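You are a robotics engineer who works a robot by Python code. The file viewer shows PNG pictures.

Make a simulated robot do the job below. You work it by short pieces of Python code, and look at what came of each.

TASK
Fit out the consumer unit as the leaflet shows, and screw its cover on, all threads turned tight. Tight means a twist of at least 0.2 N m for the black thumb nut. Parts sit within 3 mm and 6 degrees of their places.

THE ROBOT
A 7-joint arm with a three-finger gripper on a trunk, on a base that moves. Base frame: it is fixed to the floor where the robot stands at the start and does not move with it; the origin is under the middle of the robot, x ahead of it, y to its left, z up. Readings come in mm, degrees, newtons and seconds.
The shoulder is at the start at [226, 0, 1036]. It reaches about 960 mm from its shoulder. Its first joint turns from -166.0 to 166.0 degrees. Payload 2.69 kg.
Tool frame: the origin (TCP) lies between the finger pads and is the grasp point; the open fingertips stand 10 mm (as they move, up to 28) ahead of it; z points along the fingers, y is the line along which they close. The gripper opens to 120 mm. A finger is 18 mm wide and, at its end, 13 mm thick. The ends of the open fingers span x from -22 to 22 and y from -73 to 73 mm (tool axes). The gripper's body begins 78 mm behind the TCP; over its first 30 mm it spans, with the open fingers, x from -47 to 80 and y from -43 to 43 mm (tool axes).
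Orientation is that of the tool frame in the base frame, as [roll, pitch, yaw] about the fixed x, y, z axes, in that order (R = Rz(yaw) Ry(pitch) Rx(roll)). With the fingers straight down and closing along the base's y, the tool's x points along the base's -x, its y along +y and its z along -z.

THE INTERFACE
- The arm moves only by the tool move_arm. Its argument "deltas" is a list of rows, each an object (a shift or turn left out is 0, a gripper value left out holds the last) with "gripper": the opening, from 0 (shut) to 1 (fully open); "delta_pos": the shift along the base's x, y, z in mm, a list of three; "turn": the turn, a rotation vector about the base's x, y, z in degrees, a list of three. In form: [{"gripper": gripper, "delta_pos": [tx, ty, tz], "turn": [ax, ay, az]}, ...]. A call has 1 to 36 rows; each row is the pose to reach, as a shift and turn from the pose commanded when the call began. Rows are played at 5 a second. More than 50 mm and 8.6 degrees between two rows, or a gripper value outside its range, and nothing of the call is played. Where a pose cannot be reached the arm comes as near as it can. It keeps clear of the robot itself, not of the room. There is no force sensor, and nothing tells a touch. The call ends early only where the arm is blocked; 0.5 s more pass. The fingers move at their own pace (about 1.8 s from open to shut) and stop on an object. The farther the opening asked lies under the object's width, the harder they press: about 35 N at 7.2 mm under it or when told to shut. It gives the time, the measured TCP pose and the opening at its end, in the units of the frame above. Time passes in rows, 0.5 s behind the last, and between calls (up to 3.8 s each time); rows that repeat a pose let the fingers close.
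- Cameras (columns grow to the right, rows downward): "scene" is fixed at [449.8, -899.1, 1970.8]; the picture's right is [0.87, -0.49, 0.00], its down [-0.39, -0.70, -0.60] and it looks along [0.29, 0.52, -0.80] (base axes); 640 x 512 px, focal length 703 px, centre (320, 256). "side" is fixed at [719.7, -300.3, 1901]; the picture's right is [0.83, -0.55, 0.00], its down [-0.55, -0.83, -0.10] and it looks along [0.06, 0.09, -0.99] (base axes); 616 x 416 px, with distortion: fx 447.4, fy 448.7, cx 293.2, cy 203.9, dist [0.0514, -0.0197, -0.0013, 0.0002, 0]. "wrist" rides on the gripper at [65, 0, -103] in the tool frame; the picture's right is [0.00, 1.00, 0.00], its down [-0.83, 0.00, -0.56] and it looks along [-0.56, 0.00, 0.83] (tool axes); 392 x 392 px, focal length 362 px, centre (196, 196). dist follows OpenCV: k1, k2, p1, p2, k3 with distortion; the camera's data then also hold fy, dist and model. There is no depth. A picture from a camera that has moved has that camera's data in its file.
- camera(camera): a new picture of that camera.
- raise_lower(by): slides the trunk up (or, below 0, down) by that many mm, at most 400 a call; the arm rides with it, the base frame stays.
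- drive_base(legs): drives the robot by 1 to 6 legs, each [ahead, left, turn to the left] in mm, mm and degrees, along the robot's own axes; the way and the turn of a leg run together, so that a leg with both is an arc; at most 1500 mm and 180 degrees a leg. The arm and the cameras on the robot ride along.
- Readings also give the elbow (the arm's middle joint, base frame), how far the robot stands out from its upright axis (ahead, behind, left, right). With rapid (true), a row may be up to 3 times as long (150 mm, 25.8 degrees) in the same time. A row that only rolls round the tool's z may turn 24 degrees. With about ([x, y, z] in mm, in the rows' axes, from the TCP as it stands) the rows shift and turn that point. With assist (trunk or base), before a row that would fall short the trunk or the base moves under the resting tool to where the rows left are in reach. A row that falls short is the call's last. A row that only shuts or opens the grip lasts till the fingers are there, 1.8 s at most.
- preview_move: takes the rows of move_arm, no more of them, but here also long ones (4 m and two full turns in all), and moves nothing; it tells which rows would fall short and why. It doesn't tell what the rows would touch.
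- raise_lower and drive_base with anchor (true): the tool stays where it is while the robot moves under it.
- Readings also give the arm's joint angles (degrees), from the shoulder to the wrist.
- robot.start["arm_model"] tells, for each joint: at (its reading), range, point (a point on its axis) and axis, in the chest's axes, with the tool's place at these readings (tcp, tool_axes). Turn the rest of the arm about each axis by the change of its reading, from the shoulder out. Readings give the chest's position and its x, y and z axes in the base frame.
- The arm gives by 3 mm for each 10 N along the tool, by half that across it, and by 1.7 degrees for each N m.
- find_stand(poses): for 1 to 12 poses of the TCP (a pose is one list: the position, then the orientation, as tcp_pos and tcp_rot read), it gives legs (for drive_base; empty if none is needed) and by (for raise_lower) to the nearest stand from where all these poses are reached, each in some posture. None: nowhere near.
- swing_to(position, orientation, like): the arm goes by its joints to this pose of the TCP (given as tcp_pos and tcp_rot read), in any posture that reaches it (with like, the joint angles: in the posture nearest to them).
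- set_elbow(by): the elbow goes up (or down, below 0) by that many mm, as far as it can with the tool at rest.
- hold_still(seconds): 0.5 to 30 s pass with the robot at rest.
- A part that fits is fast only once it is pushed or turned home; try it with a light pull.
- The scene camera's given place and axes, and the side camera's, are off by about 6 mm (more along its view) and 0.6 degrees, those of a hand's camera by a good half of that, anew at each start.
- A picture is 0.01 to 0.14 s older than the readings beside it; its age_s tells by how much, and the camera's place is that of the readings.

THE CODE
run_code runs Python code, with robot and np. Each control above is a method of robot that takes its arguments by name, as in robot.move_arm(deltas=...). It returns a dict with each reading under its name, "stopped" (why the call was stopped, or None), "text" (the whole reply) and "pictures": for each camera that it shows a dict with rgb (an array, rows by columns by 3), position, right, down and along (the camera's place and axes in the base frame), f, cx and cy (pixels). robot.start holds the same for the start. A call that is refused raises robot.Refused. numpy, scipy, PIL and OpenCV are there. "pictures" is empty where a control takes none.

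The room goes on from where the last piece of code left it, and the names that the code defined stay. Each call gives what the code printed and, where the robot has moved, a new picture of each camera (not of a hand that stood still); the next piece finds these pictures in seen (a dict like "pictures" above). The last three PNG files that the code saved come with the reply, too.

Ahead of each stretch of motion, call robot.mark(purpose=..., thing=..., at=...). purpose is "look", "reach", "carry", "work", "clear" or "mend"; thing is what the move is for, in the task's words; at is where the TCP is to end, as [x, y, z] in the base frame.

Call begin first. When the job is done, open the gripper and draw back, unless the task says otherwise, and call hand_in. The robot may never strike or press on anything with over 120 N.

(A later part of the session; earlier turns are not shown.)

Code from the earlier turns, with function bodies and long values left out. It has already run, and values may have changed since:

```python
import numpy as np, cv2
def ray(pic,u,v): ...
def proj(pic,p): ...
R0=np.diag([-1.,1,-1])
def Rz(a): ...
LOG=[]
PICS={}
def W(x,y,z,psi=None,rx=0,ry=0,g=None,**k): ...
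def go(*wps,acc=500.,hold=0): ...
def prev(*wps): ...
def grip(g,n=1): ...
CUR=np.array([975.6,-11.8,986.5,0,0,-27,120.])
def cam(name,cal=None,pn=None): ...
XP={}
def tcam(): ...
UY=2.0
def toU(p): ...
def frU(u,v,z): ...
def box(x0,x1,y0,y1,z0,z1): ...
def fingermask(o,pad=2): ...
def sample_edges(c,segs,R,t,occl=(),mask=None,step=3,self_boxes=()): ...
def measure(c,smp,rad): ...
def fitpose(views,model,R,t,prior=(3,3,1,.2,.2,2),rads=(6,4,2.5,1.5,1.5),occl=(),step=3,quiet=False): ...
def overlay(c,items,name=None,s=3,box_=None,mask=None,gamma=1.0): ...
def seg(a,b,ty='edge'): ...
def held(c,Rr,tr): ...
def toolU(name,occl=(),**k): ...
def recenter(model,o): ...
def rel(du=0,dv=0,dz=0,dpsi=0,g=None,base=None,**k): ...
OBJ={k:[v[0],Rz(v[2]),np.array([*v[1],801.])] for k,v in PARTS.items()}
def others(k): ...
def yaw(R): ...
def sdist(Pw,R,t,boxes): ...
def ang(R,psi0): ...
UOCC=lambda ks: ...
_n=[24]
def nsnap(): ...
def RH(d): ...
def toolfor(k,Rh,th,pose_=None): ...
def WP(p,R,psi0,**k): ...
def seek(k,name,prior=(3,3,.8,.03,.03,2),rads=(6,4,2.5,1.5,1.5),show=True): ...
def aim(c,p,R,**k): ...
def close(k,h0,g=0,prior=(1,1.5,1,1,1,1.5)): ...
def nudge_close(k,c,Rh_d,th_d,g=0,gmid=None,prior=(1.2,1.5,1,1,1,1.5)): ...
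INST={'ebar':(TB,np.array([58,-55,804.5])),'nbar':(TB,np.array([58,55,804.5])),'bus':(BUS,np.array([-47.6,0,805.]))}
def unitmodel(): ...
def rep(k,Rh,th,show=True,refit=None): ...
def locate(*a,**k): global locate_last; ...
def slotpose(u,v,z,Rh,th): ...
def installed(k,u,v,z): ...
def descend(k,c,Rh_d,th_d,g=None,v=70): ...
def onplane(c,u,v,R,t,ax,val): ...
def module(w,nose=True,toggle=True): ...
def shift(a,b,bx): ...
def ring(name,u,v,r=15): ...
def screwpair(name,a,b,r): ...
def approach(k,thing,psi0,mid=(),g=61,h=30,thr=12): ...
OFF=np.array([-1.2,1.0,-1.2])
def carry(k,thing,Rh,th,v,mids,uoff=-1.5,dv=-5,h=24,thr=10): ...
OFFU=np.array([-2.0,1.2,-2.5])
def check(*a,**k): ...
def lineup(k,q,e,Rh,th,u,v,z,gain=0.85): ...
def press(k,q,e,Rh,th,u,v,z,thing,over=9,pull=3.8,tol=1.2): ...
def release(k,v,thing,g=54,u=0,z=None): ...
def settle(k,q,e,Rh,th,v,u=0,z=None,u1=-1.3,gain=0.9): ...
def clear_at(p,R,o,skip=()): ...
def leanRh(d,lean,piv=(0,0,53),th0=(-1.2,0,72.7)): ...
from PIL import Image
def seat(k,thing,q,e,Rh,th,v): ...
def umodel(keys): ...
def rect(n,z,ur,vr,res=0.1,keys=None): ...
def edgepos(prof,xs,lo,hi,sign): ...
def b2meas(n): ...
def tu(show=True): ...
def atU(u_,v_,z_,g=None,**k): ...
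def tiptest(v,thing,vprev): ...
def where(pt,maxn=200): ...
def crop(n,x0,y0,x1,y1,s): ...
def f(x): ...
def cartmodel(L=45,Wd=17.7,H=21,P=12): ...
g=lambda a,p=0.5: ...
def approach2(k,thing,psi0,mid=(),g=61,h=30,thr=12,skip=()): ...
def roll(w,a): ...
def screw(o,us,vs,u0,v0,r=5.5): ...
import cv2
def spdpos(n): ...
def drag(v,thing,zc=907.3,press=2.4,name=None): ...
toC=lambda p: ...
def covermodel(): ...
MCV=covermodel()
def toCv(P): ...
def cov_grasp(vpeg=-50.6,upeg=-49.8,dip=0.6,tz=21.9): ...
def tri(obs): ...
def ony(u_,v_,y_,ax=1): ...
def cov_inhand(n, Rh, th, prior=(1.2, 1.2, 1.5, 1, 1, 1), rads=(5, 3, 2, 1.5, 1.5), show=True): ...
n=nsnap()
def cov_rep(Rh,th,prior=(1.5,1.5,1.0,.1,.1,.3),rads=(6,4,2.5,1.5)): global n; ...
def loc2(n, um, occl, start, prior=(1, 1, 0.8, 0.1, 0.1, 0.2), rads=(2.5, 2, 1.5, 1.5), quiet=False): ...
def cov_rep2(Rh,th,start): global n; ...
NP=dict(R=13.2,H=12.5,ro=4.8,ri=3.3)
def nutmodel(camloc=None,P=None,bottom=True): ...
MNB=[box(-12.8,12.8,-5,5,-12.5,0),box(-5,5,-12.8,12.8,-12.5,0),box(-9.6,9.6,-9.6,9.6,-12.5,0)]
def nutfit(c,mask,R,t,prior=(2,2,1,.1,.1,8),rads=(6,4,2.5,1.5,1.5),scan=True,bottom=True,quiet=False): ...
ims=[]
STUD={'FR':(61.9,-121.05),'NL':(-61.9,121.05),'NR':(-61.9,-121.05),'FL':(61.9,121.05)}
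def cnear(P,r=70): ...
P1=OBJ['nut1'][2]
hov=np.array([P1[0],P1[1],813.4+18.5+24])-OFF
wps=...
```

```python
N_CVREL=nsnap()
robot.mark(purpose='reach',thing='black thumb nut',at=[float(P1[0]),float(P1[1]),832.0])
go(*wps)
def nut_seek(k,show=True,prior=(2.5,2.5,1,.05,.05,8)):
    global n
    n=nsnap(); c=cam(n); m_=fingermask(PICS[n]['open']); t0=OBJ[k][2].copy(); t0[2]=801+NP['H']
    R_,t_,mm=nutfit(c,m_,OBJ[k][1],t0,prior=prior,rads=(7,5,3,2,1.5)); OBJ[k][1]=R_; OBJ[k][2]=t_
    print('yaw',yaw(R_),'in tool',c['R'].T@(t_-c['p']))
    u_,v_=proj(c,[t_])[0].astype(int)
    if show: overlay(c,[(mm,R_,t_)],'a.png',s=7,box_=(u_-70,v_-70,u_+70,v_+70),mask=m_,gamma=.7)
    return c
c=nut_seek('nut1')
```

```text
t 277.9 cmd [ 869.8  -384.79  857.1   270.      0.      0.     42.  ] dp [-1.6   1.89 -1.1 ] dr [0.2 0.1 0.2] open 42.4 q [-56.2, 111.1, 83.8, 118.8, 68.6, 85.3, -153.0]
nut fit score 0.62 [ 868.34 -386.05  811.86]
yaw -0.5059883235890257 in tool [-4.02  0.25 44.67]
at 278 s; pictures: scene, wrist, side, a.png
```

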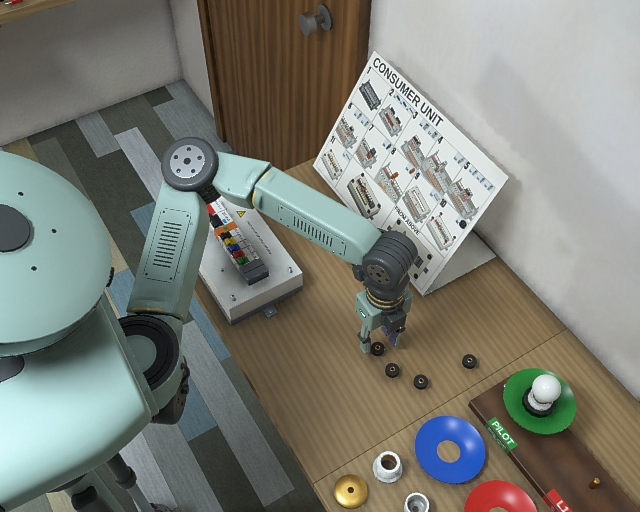

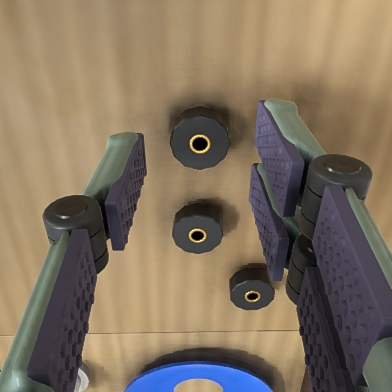

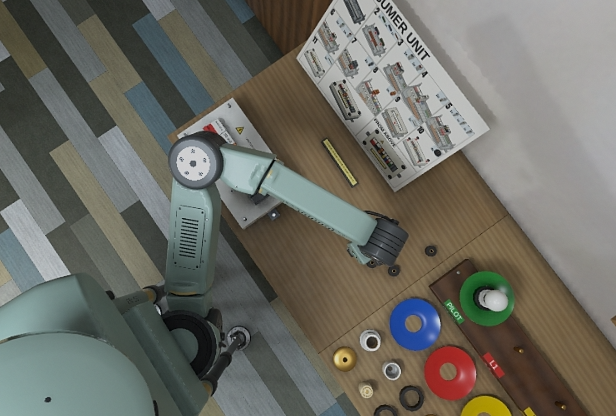

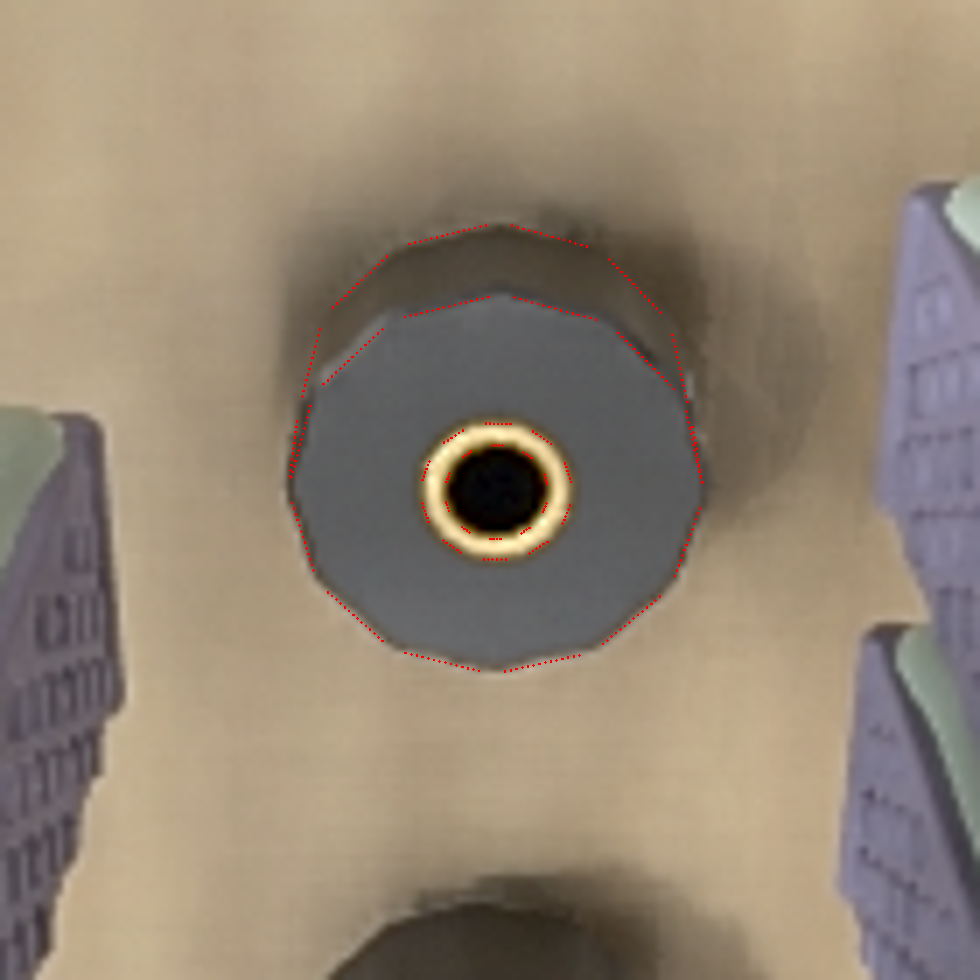

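```python
NP.update(R=13.05,H=12.3,ro=4.75,ri=3.25)
for k in ('nut2','nut3','nut1'):
    m_=fingermask(PICS[n]['open']); t0=OBJ[k][2].copy(); t0[2]=813.3
    R_,t_,mm=nutfit(c,m_,OBJ[k][1],t0,prior=(2.5,2.5,.5,.05,.05,8),rads=(7,5,3,2,1.5)); OBJ[k][1]=R_; OBJ[k][2]=t_; print(k,yaw(R_))
NZ=18.8   # nut top in tool z
def nut_psi(k,psi0):
    y=yaw(OBJ[k][1])+15; return y+30*np.round((psi0-y)/30)
ps=nut_psi('nut1',258); print(ps)
pg=OBJ['nut1'][2]+[0,0,NZ]; Rg_=Rz(ps)@R0
w_=aim(c,pg,Rg_,v=70,g=37); print(w_)
check(w_,skip=('table',),thr=20)
go(w_)
c=nut_seek('nut1',prior=(2,2,1,.05,.05,3))
```

```text
nut fit score 0.56 [ 867.7  -437.38  813.21]
nut2 0.3919530964231637
nut fit score 0.50 [ 900.55 -483.19  813.43]
nut3 13.884380924077742
nut fit score 0.63 [ 868.29 -385.43  813.1 ]
nut1 28.676883179423246
253.67688317942324
{'s': [np.float64(870.0005391913544), np.float64(-388.0690340798913), np.float64(832.4566934285006), np.float64(253.33427754692354), np.float64(-0.0), np.float64(0.0), 37], 'v': 70}
clearance {'nut1': (2.7, [870.0, -388.0, 832.0]), 'nut2': (13.4, [870.0, -388.0, 832.0])}
t 279.9 cmd [ 870.   -388.07  832.46  253.33    0.      0.     37.  ] dp [-1.4   1.67 -1.16] dr [0.15 0.16 0.27] open 36.7 q [-54.9, 107.9, 85.8, 119.8, 72.3, 85.0, -138.3]
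nut fit score 0.54 [ 867.42 -385.56  813.15]
yaw 28.88643906725601 in tool [ 0.55 -0.9  18.94]
at 280 s; pictures: scene, wrist, side, a.png
```

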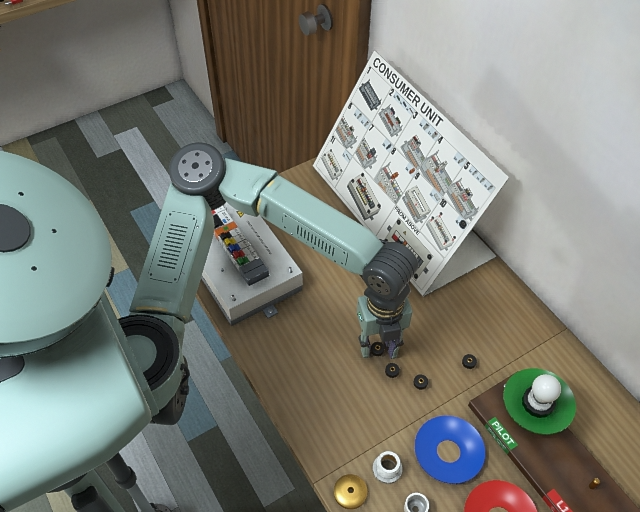

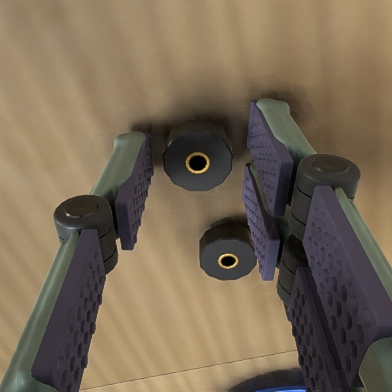

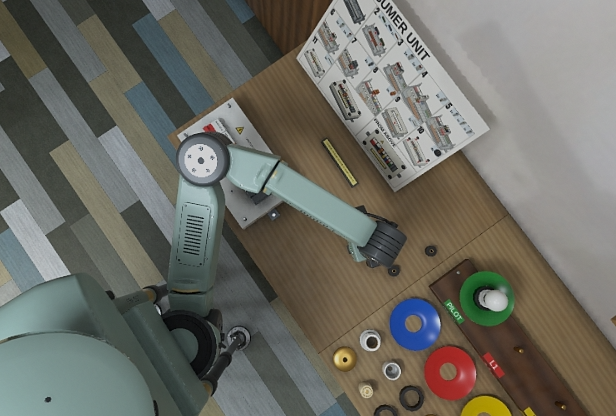

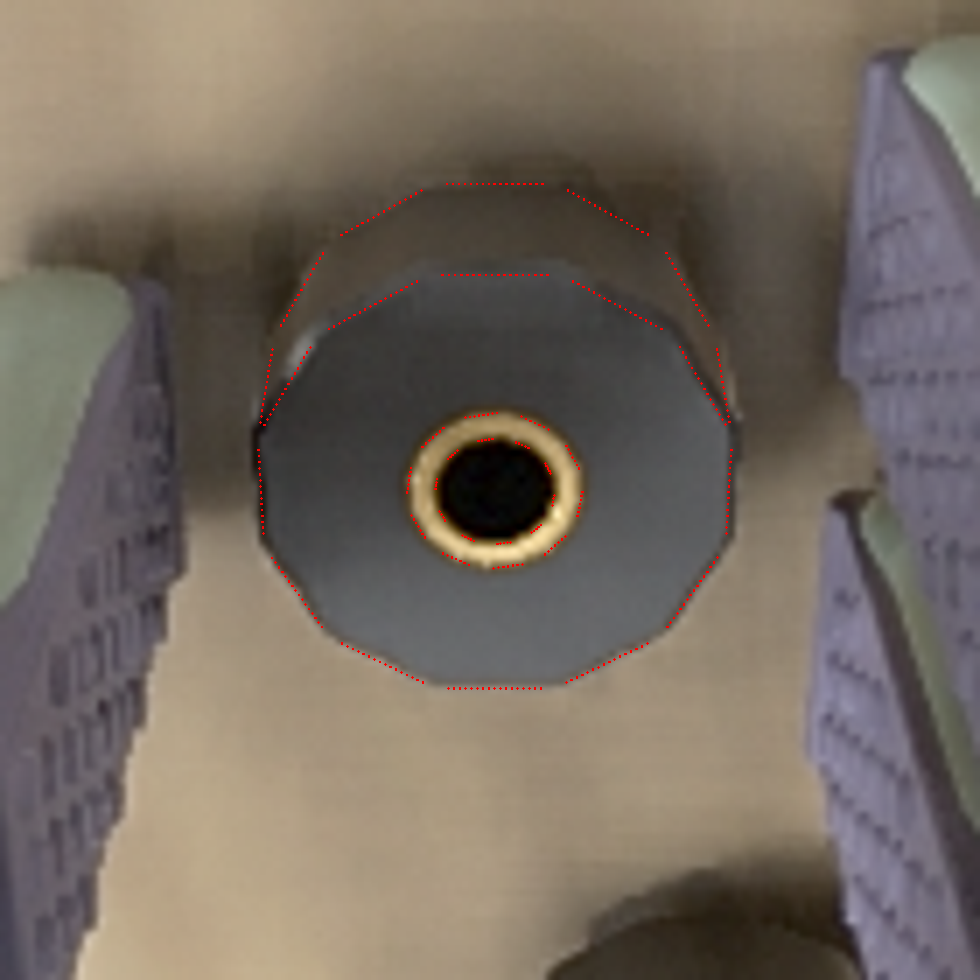

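```python
grip(14)
def nut_inhand(n,Rh,th,prior=(1,1,.7,.5,.5,5),show=True,scan=False):
    p=PICS[n]; ct=tcam(); ct['rgb']=p['rgb']; m_=fingermask(p['open'],0)
    R_,t_,mm=nutfit(ct,m_,Rh,np.array(th,float),prior=prior,rads=(4,3,2,1.5),scan=scan,bottom=False,quiet=True)
    print('nut in hand',t_,'angle %.1f'%np.degrees(np.arctan2(R_[1,0],R_[0,0])),'open',p['open'])
    if show: overlay(ct,[(mm,R_,t_)],'a.png',s=7,box_=(128,85,268,225),mask=m_,gamma=.7)
    return R_,t_
n=nsnap()
Rh=c['R'].T@OBJ['nut1'][1]; th=c['R'].T@(OBJ['nut1'][2]-c['p']); th[1]=0
Rh,th=nut_inhand(n,Rh,th)
```

```text
t 280.9 cmd [ 870.   -388.07  832.46  253.33    0.      0.     14.  ] dp [-1.4   1.67 -1.16] dr [0.25 0.14 0.37] open 25.0 q [-54.9, 107.9, 85.8, 119.8, 72.3, 85.0, -138.3]
nut in hand [ 0.29 -0.08 19.22] angle 44.4 open 25.0
at 281 s; pictures: scene, wrist, side, a.png
```

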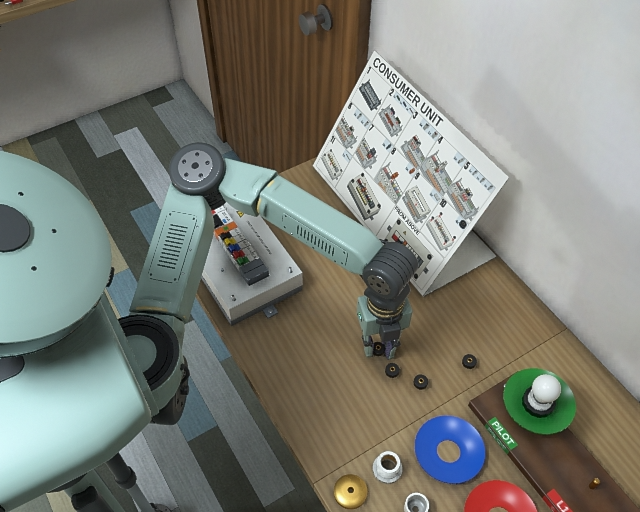

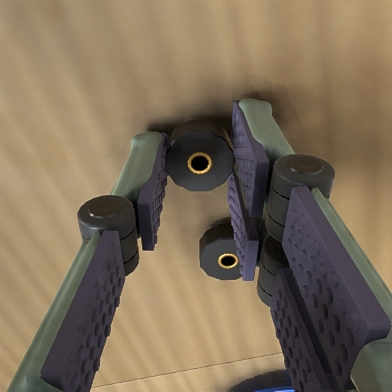

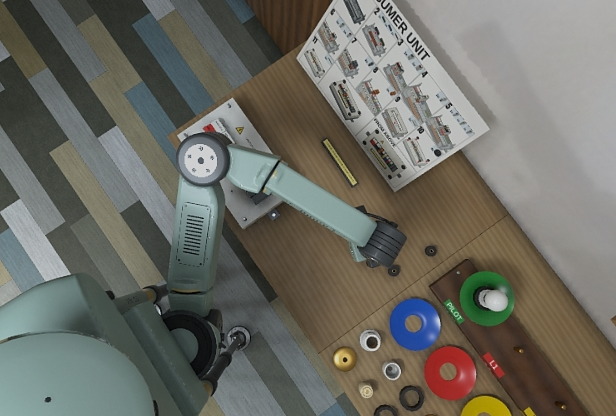

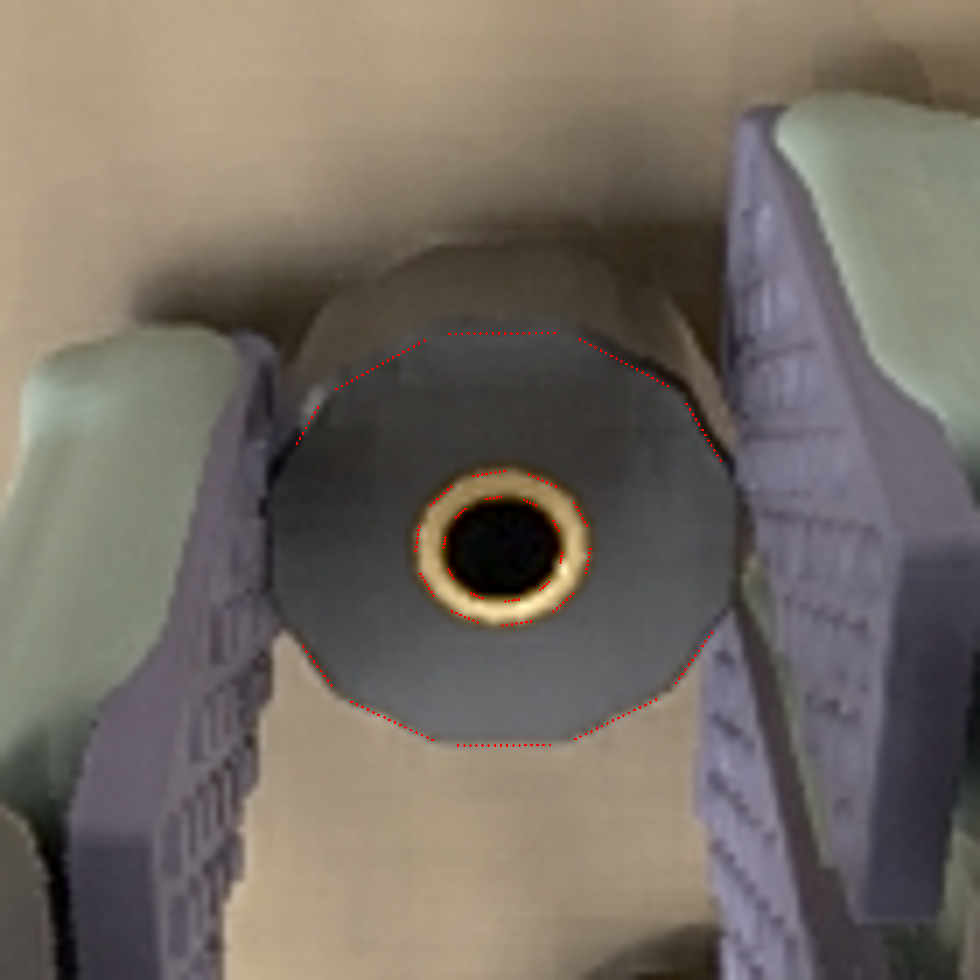

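```python
ZT=874.7
def stud_hover(key,psi,th,short=13,h=9):
    S=frU(*STUD[key],ZT); Rt_=Rz(psi)@R0
    return S+[0,0,h+th[2]+NP['H']]-Rt_@np.array([short+th[0],th[1],0])-OFFU
ph=stud_hover('FR',304,th); print(ph)
wps=[W(CUR[0]-1,CUR[1]+3,CUR[2]+55,CUR[3]+3,v=170,b=30),W(*(ph+[12,-35,8]),300,b=20),W(*ph,304,v=90)]
check(*wps,skip=('table','nut1'),heldp=(OBJ['nut1'][0],Rh,th),o=25,thr=20); prev(*wps)
robot.mark(purpose='carry',thing='black thumb nut',at=[float(x) for x in frU(*STUD['FR'],900)])
go(*wps)
n=nsnap(); Rh,th=nut_inhand(n,Rh,th,show=False)
c=cam(n); um=unitmodel()
pu,Ru=toolU(n,[(*held(c,Rh,th),MNB)],model=um,prior=(1.5,1.5,1,.1,.1,.3),rads=(6,4,2.5,1.5))
R,t=locate_last; overlay(c,[(um,R,t)],'a.png',s=3,mask=fingermask(PICS[n]['open'],0))
```

```text
[ 803.38 -191.49  917.72]
clearance {'unit': (11.0, [803.0, -191.0, 918.0]), 'nut2': (12.2, [870.0, -388.0, 832.0])}
10 rows; every row is in reach
t 283.4 cmd [ 803.38 -191.49  917.72  304.      0.      0.     14.  ] dp [ 0.02  0.89 -0.62] dr [0.05 0.28 0.1 ] open 25.0 q [-89.6, 111.1, 72.3, 121.4, 62.7, 93.2, -159.9]
nut in hand [ 0.16 -0.11 19.55] angle 44.2 open 25.0
fit dx [ 0.25 -0.75  1.21 -0.01 -0.    0.13] sd [0.12 0.2  0.32 0.1  0.1  0.11] n 96 inl 69 med 0.11
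tool in unit [  70.99 -131.58  916.13] psi,ry,rx [-57.98   0.16  -0.22] | reading [  71.21 -132.33  917.34]
at 283 s; pictures: scene, wrist, side, a.png
```

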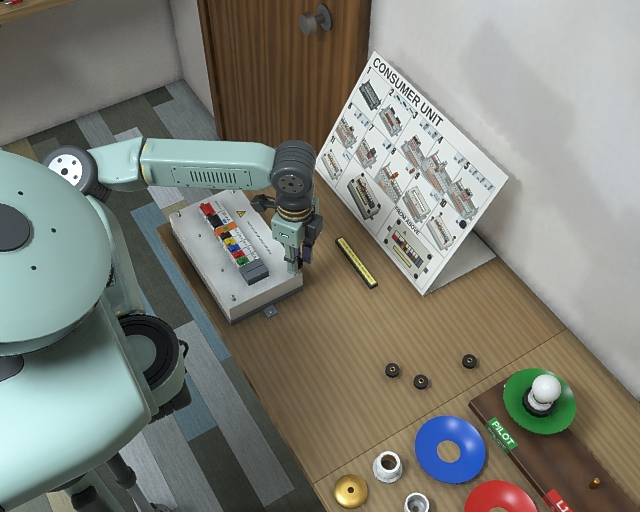

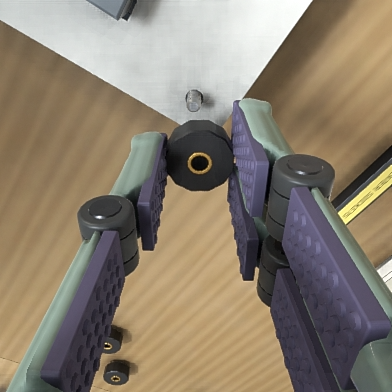

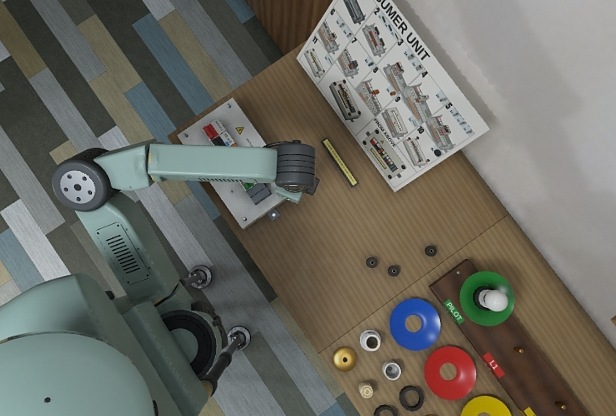

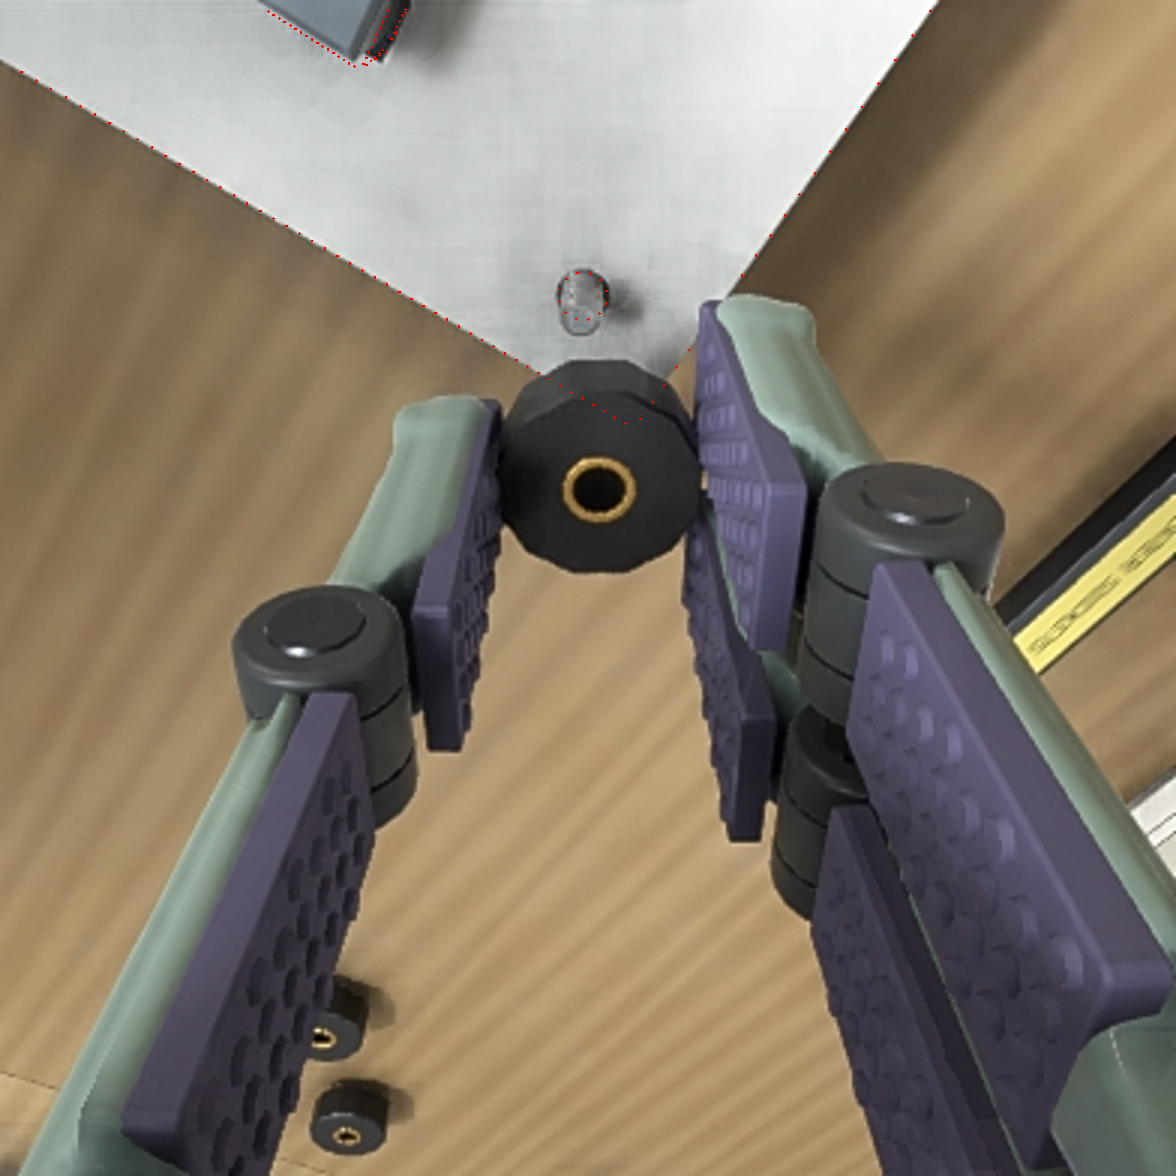

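```python
def circ(r,z,n_=10):
    b=np.radians(np.arange(n_+1)*360./n_); Q=np.c_[np.cos(b)*r*1.033,np.sin(b)*r*1.033,0*b+z]
    return [seg(Q[k],Q[k+1]) for k in range(n_)]
def stud_show(c,R,t,S,name='a.png'):
    P=R@np.array([*S,ZT])+t; u_,v_=proj(c,[P])[0].astype(int)
    m={'e':circ(2,0)+circ(3,-2.5)+circ(3,-14),'b':[]}
    overlay(c,[(m,R,P)],name,s=20,box_=(u_-22,v_-28,u_+22,v_+16))
stud_show(c,R,t,STUD['FR'])
Image.fromarray(crop(n,172,78,216,122,20)).save('b.png')
```

```text
at 283 s; pictures: a.png, b.png
```

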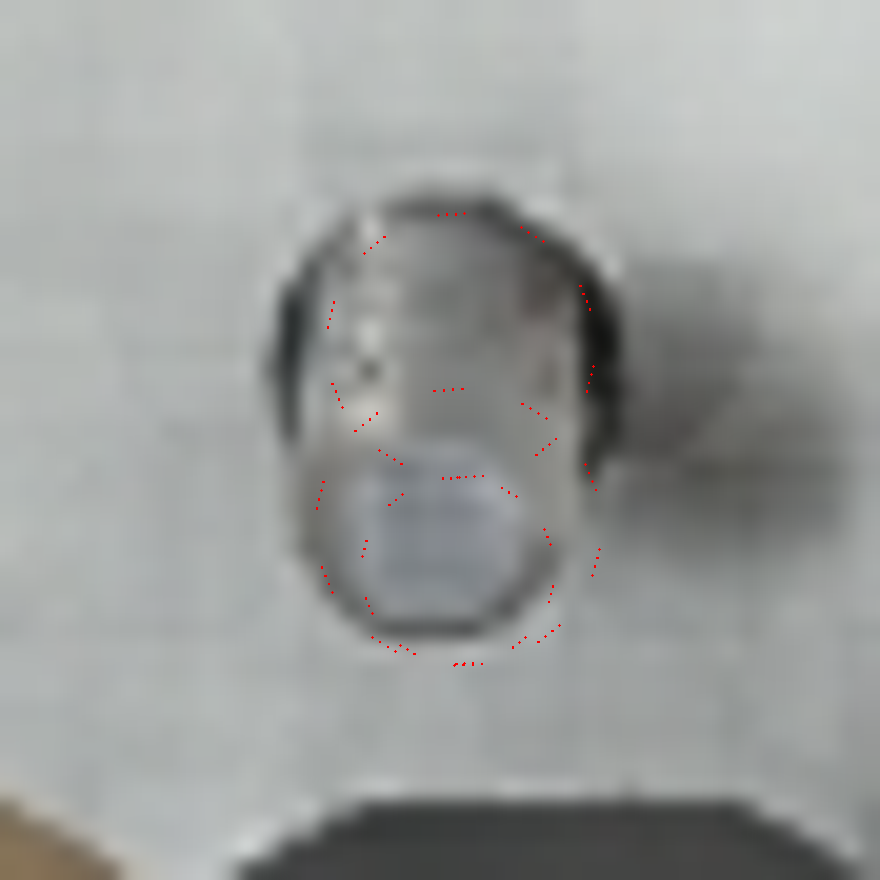

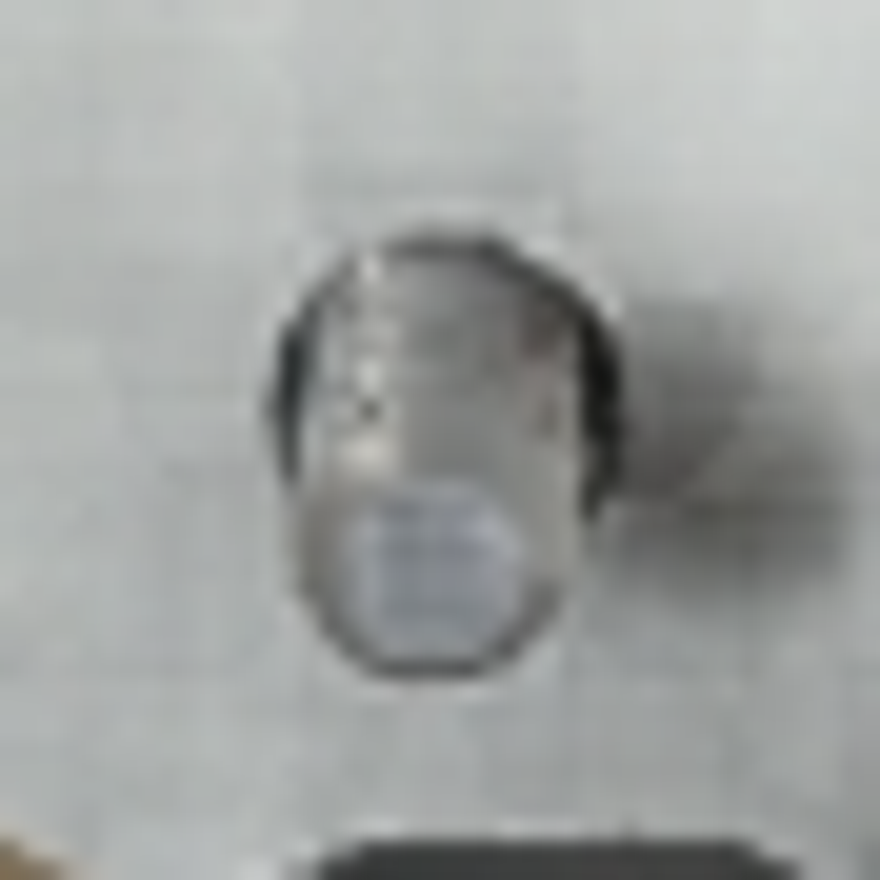

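```python
ZT=872.6
def inunit(c,R,t,px,z):
    o,d=ray(c,*px); o=R.T@(o-t); d=R.T@d; return o+d*(z-o[2])/d[2]
S=inunit(c,R,t,(193.75,106.6),ZT); print('tip',S)
print('NR from release picture'); c2=cam(N_CVREL)
R2,t2,pu2,Ru2=loc2(N_CVREL,{'e':[(a+INST['cover'][1],b+INST['cover'][1],ty) for a,b,ty in MCV['e']],'b':unitmodel()['b']},(),(-49,-93.7,879),prior=(1.5,1.5,1,.1,.1,.2),rads=(5,3,2,1.5)); print(pu2)
Image.fromarray(crop(N_CVREL,255,185,299,229,20)).save('b.png')
nb=pu+Ru@(th+[0,0,NP['H']]); print('nut bottom',nb)
d_=S+[0,0,3]-nb; print(d_)
```

```text
tip [  61.45 -121.24  872.6 ]
NR from release picture
fit dx [-1.14 -0.59  0.38  0.02  0.    0.06] sd [0.26 0.08 0.28 0.09 0.1  0.07] n 156 inl 142 med 0.21
[-47.84 -93.15 878.62]
nut bottom [  70.66 -131.48  884.29]
[-9.21 10.24 -8.69]
at 283 s; pictures: b.png
```

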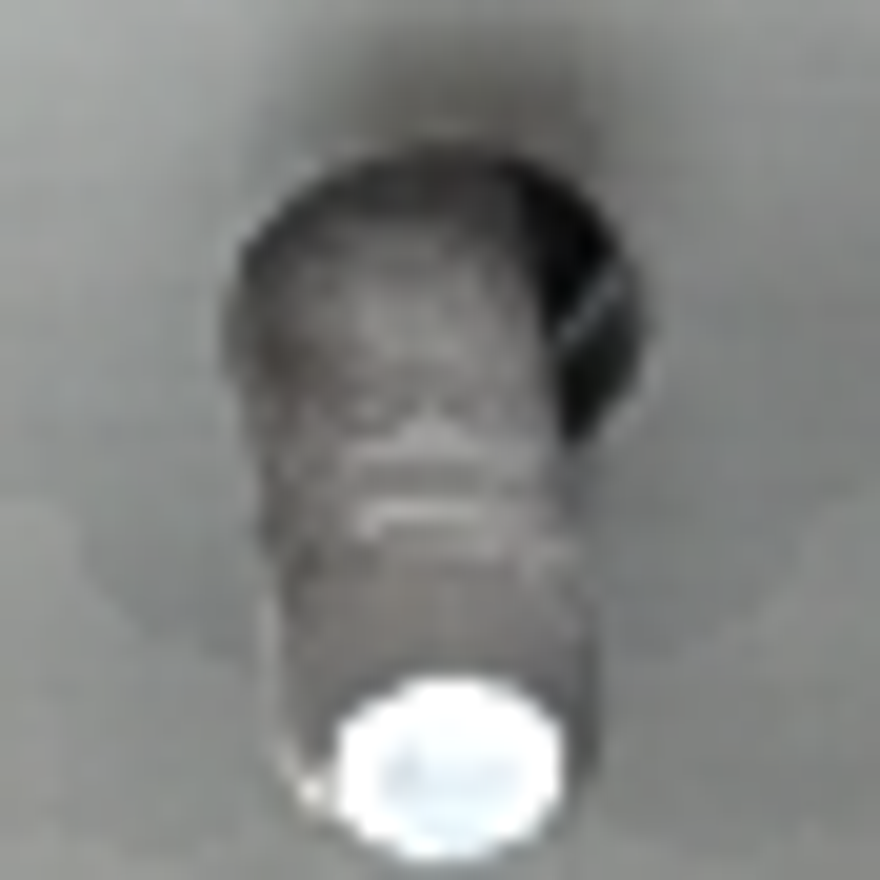

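```python
go(rel(d_[0],d_[1],d_[2]+1.5,v=50,b=1.5),rel(d_[0],d_[1],d_[2],v=20))
def nut_rep(start,show=True,refit=True,zs=.7):
    global n,Rh,th,c,R,t,pu,Ru
    n=nsnap()
    if refit: Rh,th=nut_inhand(n,Rh,th,show=False,prior=(.5,.5,.7,.3,.3,6))
    c=cam(n); um=unitmodel(); oc=[(*held(c,Rh,th),[box(-14,14,-14,14,-12.5,0)])]
    R,t,pu,Ru=loc2(n,um,oc,start,prior=(1.5,1.5,zs,.1,.1,.3),rads=(5,3,2,1.5))
    nb=pu+Ru@(th+[0,0,NP['H']]); print('tool',pu,'reading',toU(c['p']),'NUT bottom',nb,'tilt',Ru[:2,2]*57.3)
    if show: overlay(c,[(um,R,t)],'a.png',s=3,mask=fingermask(PICS[n]['open'],0))
    return nb
nb=nut_rep(pu+d_)
```

```text
t 284.3 cmd [ 793.82 -181.57  909.04  304.      0.      0.     14.  ] dp [ 0.18  1.67 -0.84] dr [0.11 0.19 0.1 ] open 25.0 q [-92.0, 110.1, 72.6, 123.2, 63.7, 92.8, -158.8]
nut in hand [ 0.12 -0.11 19.61] angle 44.3 open 25.0
fit dx [-0.03  1.06  2.42 -0.05  0.04 -0.03] sd [0.09 0.14 0.21 0.08 0.09 0.11] n 170 inl 124 med 0.17
tool [  61.77 -122.39  905.02] reading [  61.5  -121.45  907.84] NUT bottom [  61.54 -122.28  873.11] tilt [-0.14  0.11]
at 284 s; pictures: scene, wrist, side, a.png
```

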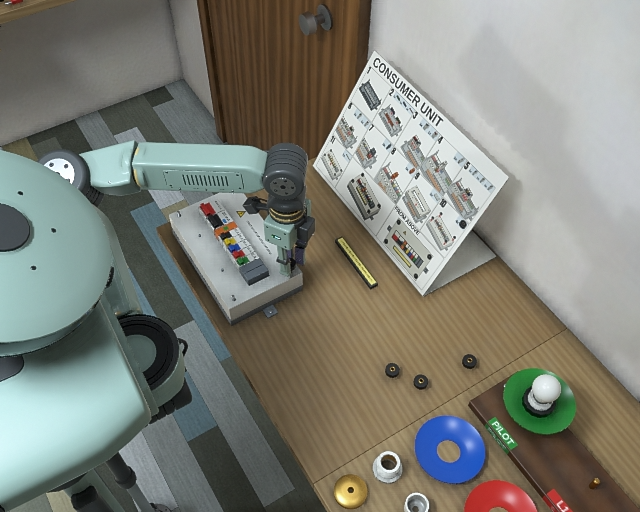

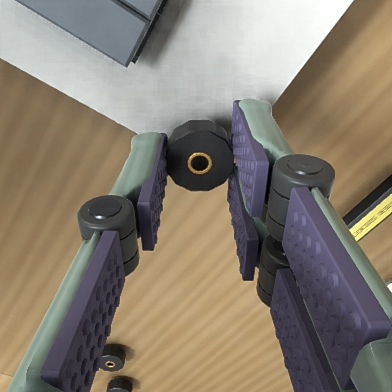

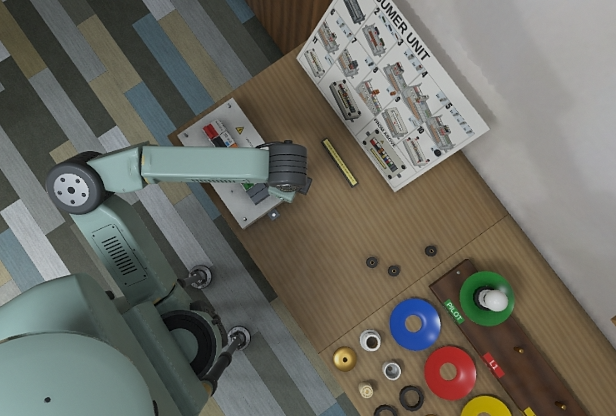

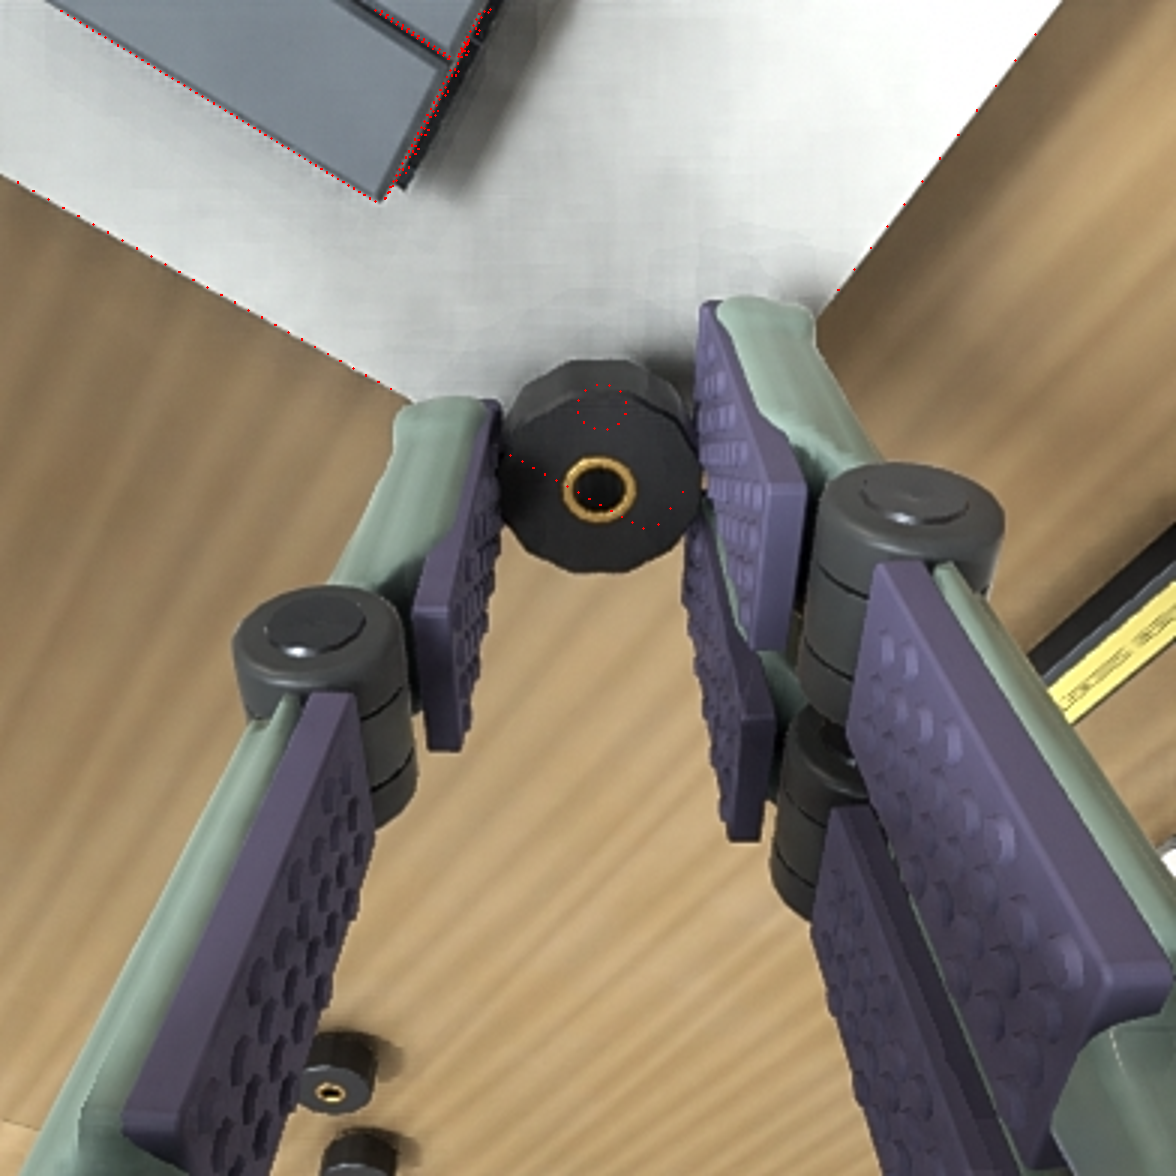

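```python
ct_=INST['cover'][1]
CO={'e':[(a+ct_,b+ct_,ty) for a,b,ty in [MCV['e'][i] for i in (1,3,5,7)]],'b':[]}
def cofit(n,start,zs=.05,quiet=False):
    c=cam(n); oc=[(*held(c,Rh,th),[box(-14.5,14.5,-14.5,14.5,-12.5,0)]),(Rz(UY),frU(0,0,0),[box(-24,24,-110,110,860,887)])]
    m=fingermask(PICS[n]['open']).copy(); cv2.circle(m.view(np.uint8),(199,156),40,1,-1)
    o=np.array(start,float)
    R,t=fitpose([(c,m)],recenter(CO,o),Rz(UY),c['p'],(2,2,zs,.03,.03,.4),(6,4,2.5,1.5),oc[1:],quiet=quiet); t=t-R@o
    return c,R,t,R.T@(c['p']-t),R.T@c['R']
n1='w%d'%(_n[0]-1)
for z1 in (916.1,917.3):
    c1,R1,t1,pu1,Ru1=cofit(n1,(71,-131.6,z1)); S1=inunit(c1,R1,t1,(193.75,106.6),ZT)
    c2,R2,t2,pu2,Ru2=cofit(n,(61.7,-121.5,z1-8.9)); nb=pu2+Ru2@(th+[0,0,NP['H']])
    print(z1,'stud',S1,'nut',nb,'diff',nb-S1)
```

```text
fit dx [ 0.02 -0.02  0.    0.    0.    0.13] sd [0.12 0.12 0.05 0.03 0.03 0.11] n 55 inl 55 med 0.04
fit dx [ 0.84 -0.14  0.    0.    0.    0.09] sd [0.17 0.19 0.05 0.03 0.03 0.17] n 41 inl 41 med 0.03
916.1 stud [  61.44 -121.24  872.6 ] nut [  60.61 -121.25  875.29] diff [-0.83 -0.01  2.69]
fit dx [ 0.38 -0.46  0.    0.    0.    0.13] sd [0.12 0.12 0.05 0.03 0.03 0.11] n 56 inl 56 med 0.04
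fit dx [ 1.31 -0.68  0.   -0.    0.    0.09] sd [0.18 0.19 0.05 0.03 0.03 0.17] n 41 inl 41 med 0.04
917.3 stud [  61.31 -121.16  872.6 ] nut [  60.15 -120.69  876.49] diff [-1.16  0.46  3.89]
at 284 s; pictures: none, as the robot has not moved
```

```python
NH=n; ZH=CUR[2]
go(rel(0.85,-0.2,-1.5,v=12,b=.7),rel(0.85,-0.2,-8.5,v=16))
def nut_state(zg,show=True):
    global n,Rh,th
    n=nsnap(); Rh,th=nut_inhand(n,Rh,th,show=False,prior=(.5,.5,.7,.3,.3,6))
    c=cam(n); print('reading',toU(c['p']),'cmd z',CUR[2])
    c,R,t,pu,Ru=cofit(n,(*STUD[KEY],zg))
    print('tool if z=%.1f'%zg,pu)
    if show: overlay(c,[(unitmodel(),R,t)],'a.png',s=3,mask=fingermask(PICS[n]['open'],0))
KEY='FR'
nut_state(899.2)
```

```text
t 285.3 cmd [ 794.67 -181.74  900.54  304.      0.      0.     14.  ] dp [ 0.63  2.64 -1.94] dr [-0.19  0.11 -0.1 ] open 25.0 q [-91.8, 109.6, 73.8, 123.6, 64.6, 92.0, -158.9]
nut in hand [ 0.12 -0.11 19.62] angle 44.3 open 25.0
reading [  62.81 -121.71  898.6 ] cmd z 900.5373445615678
fit dx [ 0.13 -0.27  0.   -0.    0.    0.09] sd [0.18 0.19 0.05 0.03 0.03 0.18] n 38 inl 38 med 0.04
tool if z=899.2 [  61.78 -120.78  899.2 ]
at 285 s; pictures: scene, wrist, side, a.png
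```

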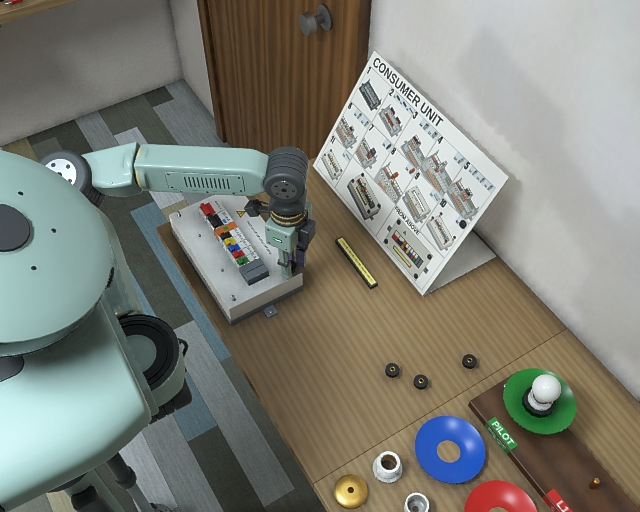

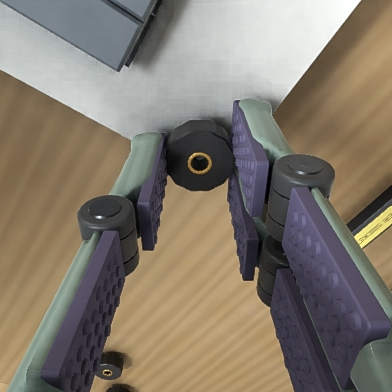

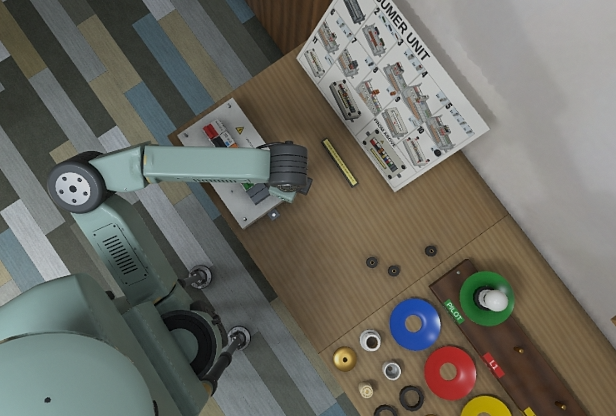

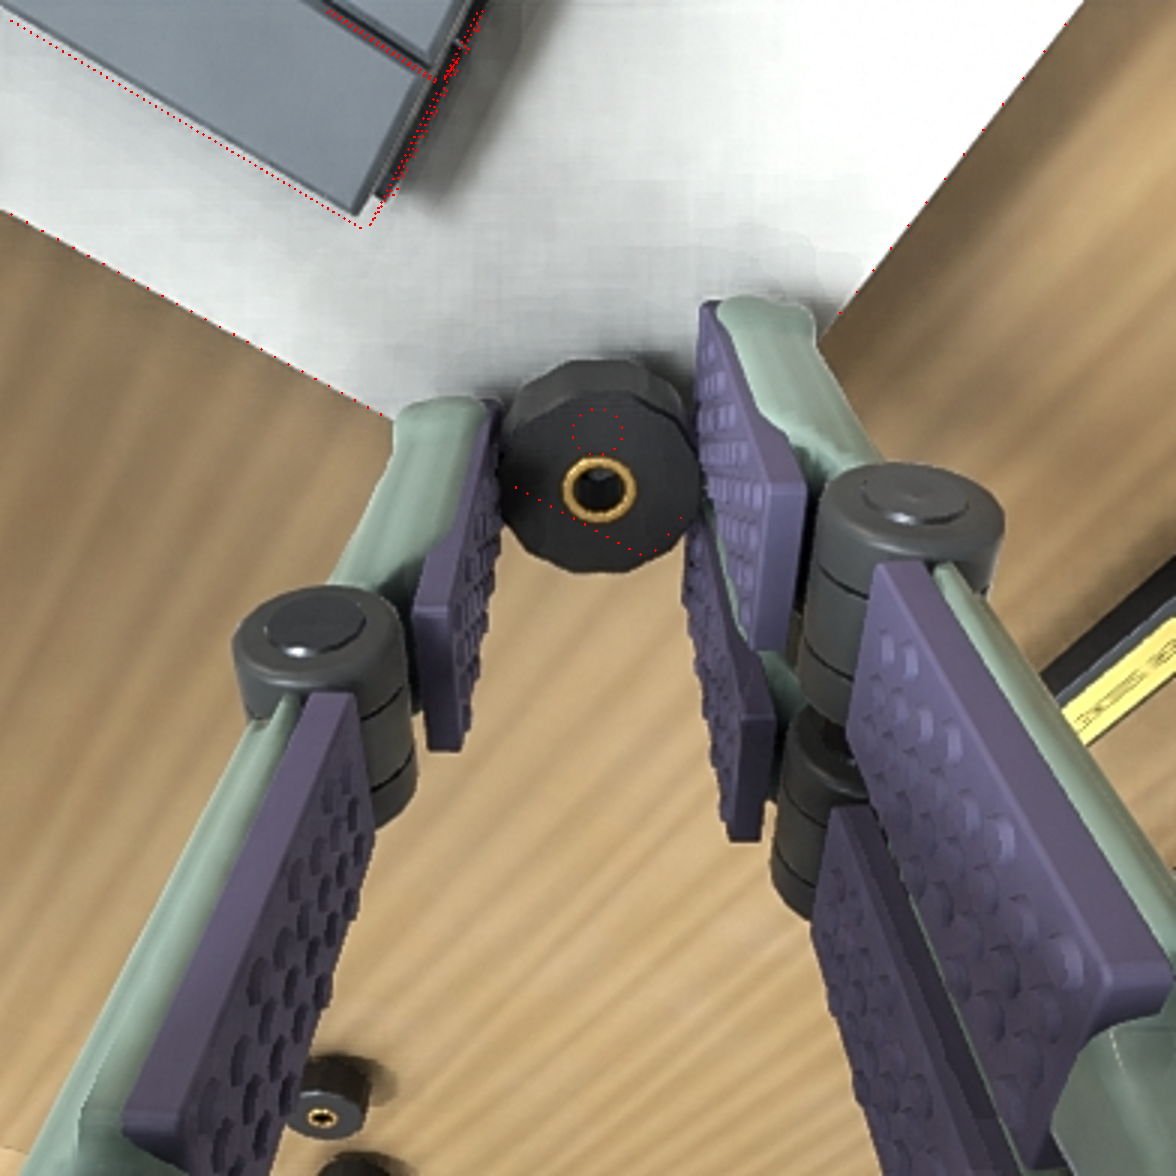

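```python
NA=n
go(rel(-0.3,-0.3,-6,v=16))
nut_state(893.2,show=False)
def hole(n): return (255*(crop(n,181,145,217,181,12)/255.)**.6).astype(np.uint8)
Image.fromarray(np.concatenate([hole(NH),hole(NA),hole(n)],1)).save('a.png')
```

```text
t 285.9 cmd [ 794.38 -182.05  894.54  304.      0.      0.     14.  ] dp [0.42 1.95 3.86] dr [-0.08 -0.06 -0.  ] open 25.0 q [-91.9, 109.5, 73.9, 123.8, 64.9, 91.7, -159.0]
nut in hand [-0.   -0.19 19.79] angle 43.8 open 25.0
reading [  62.5  -122.06  897.5 ] cmd z 894.5373445615678
fit dx [-1.69 -0.06 -0.   -0.    0.    0.09] sd [0.28 2.   0.05 0.03 0.03 0.27] n 12 inl 12 med 0.01
tool if z=893.2 [  63.6  -121.05  893.2 ]
at 286 s; pictures: scene, wrist, side, a.png
```

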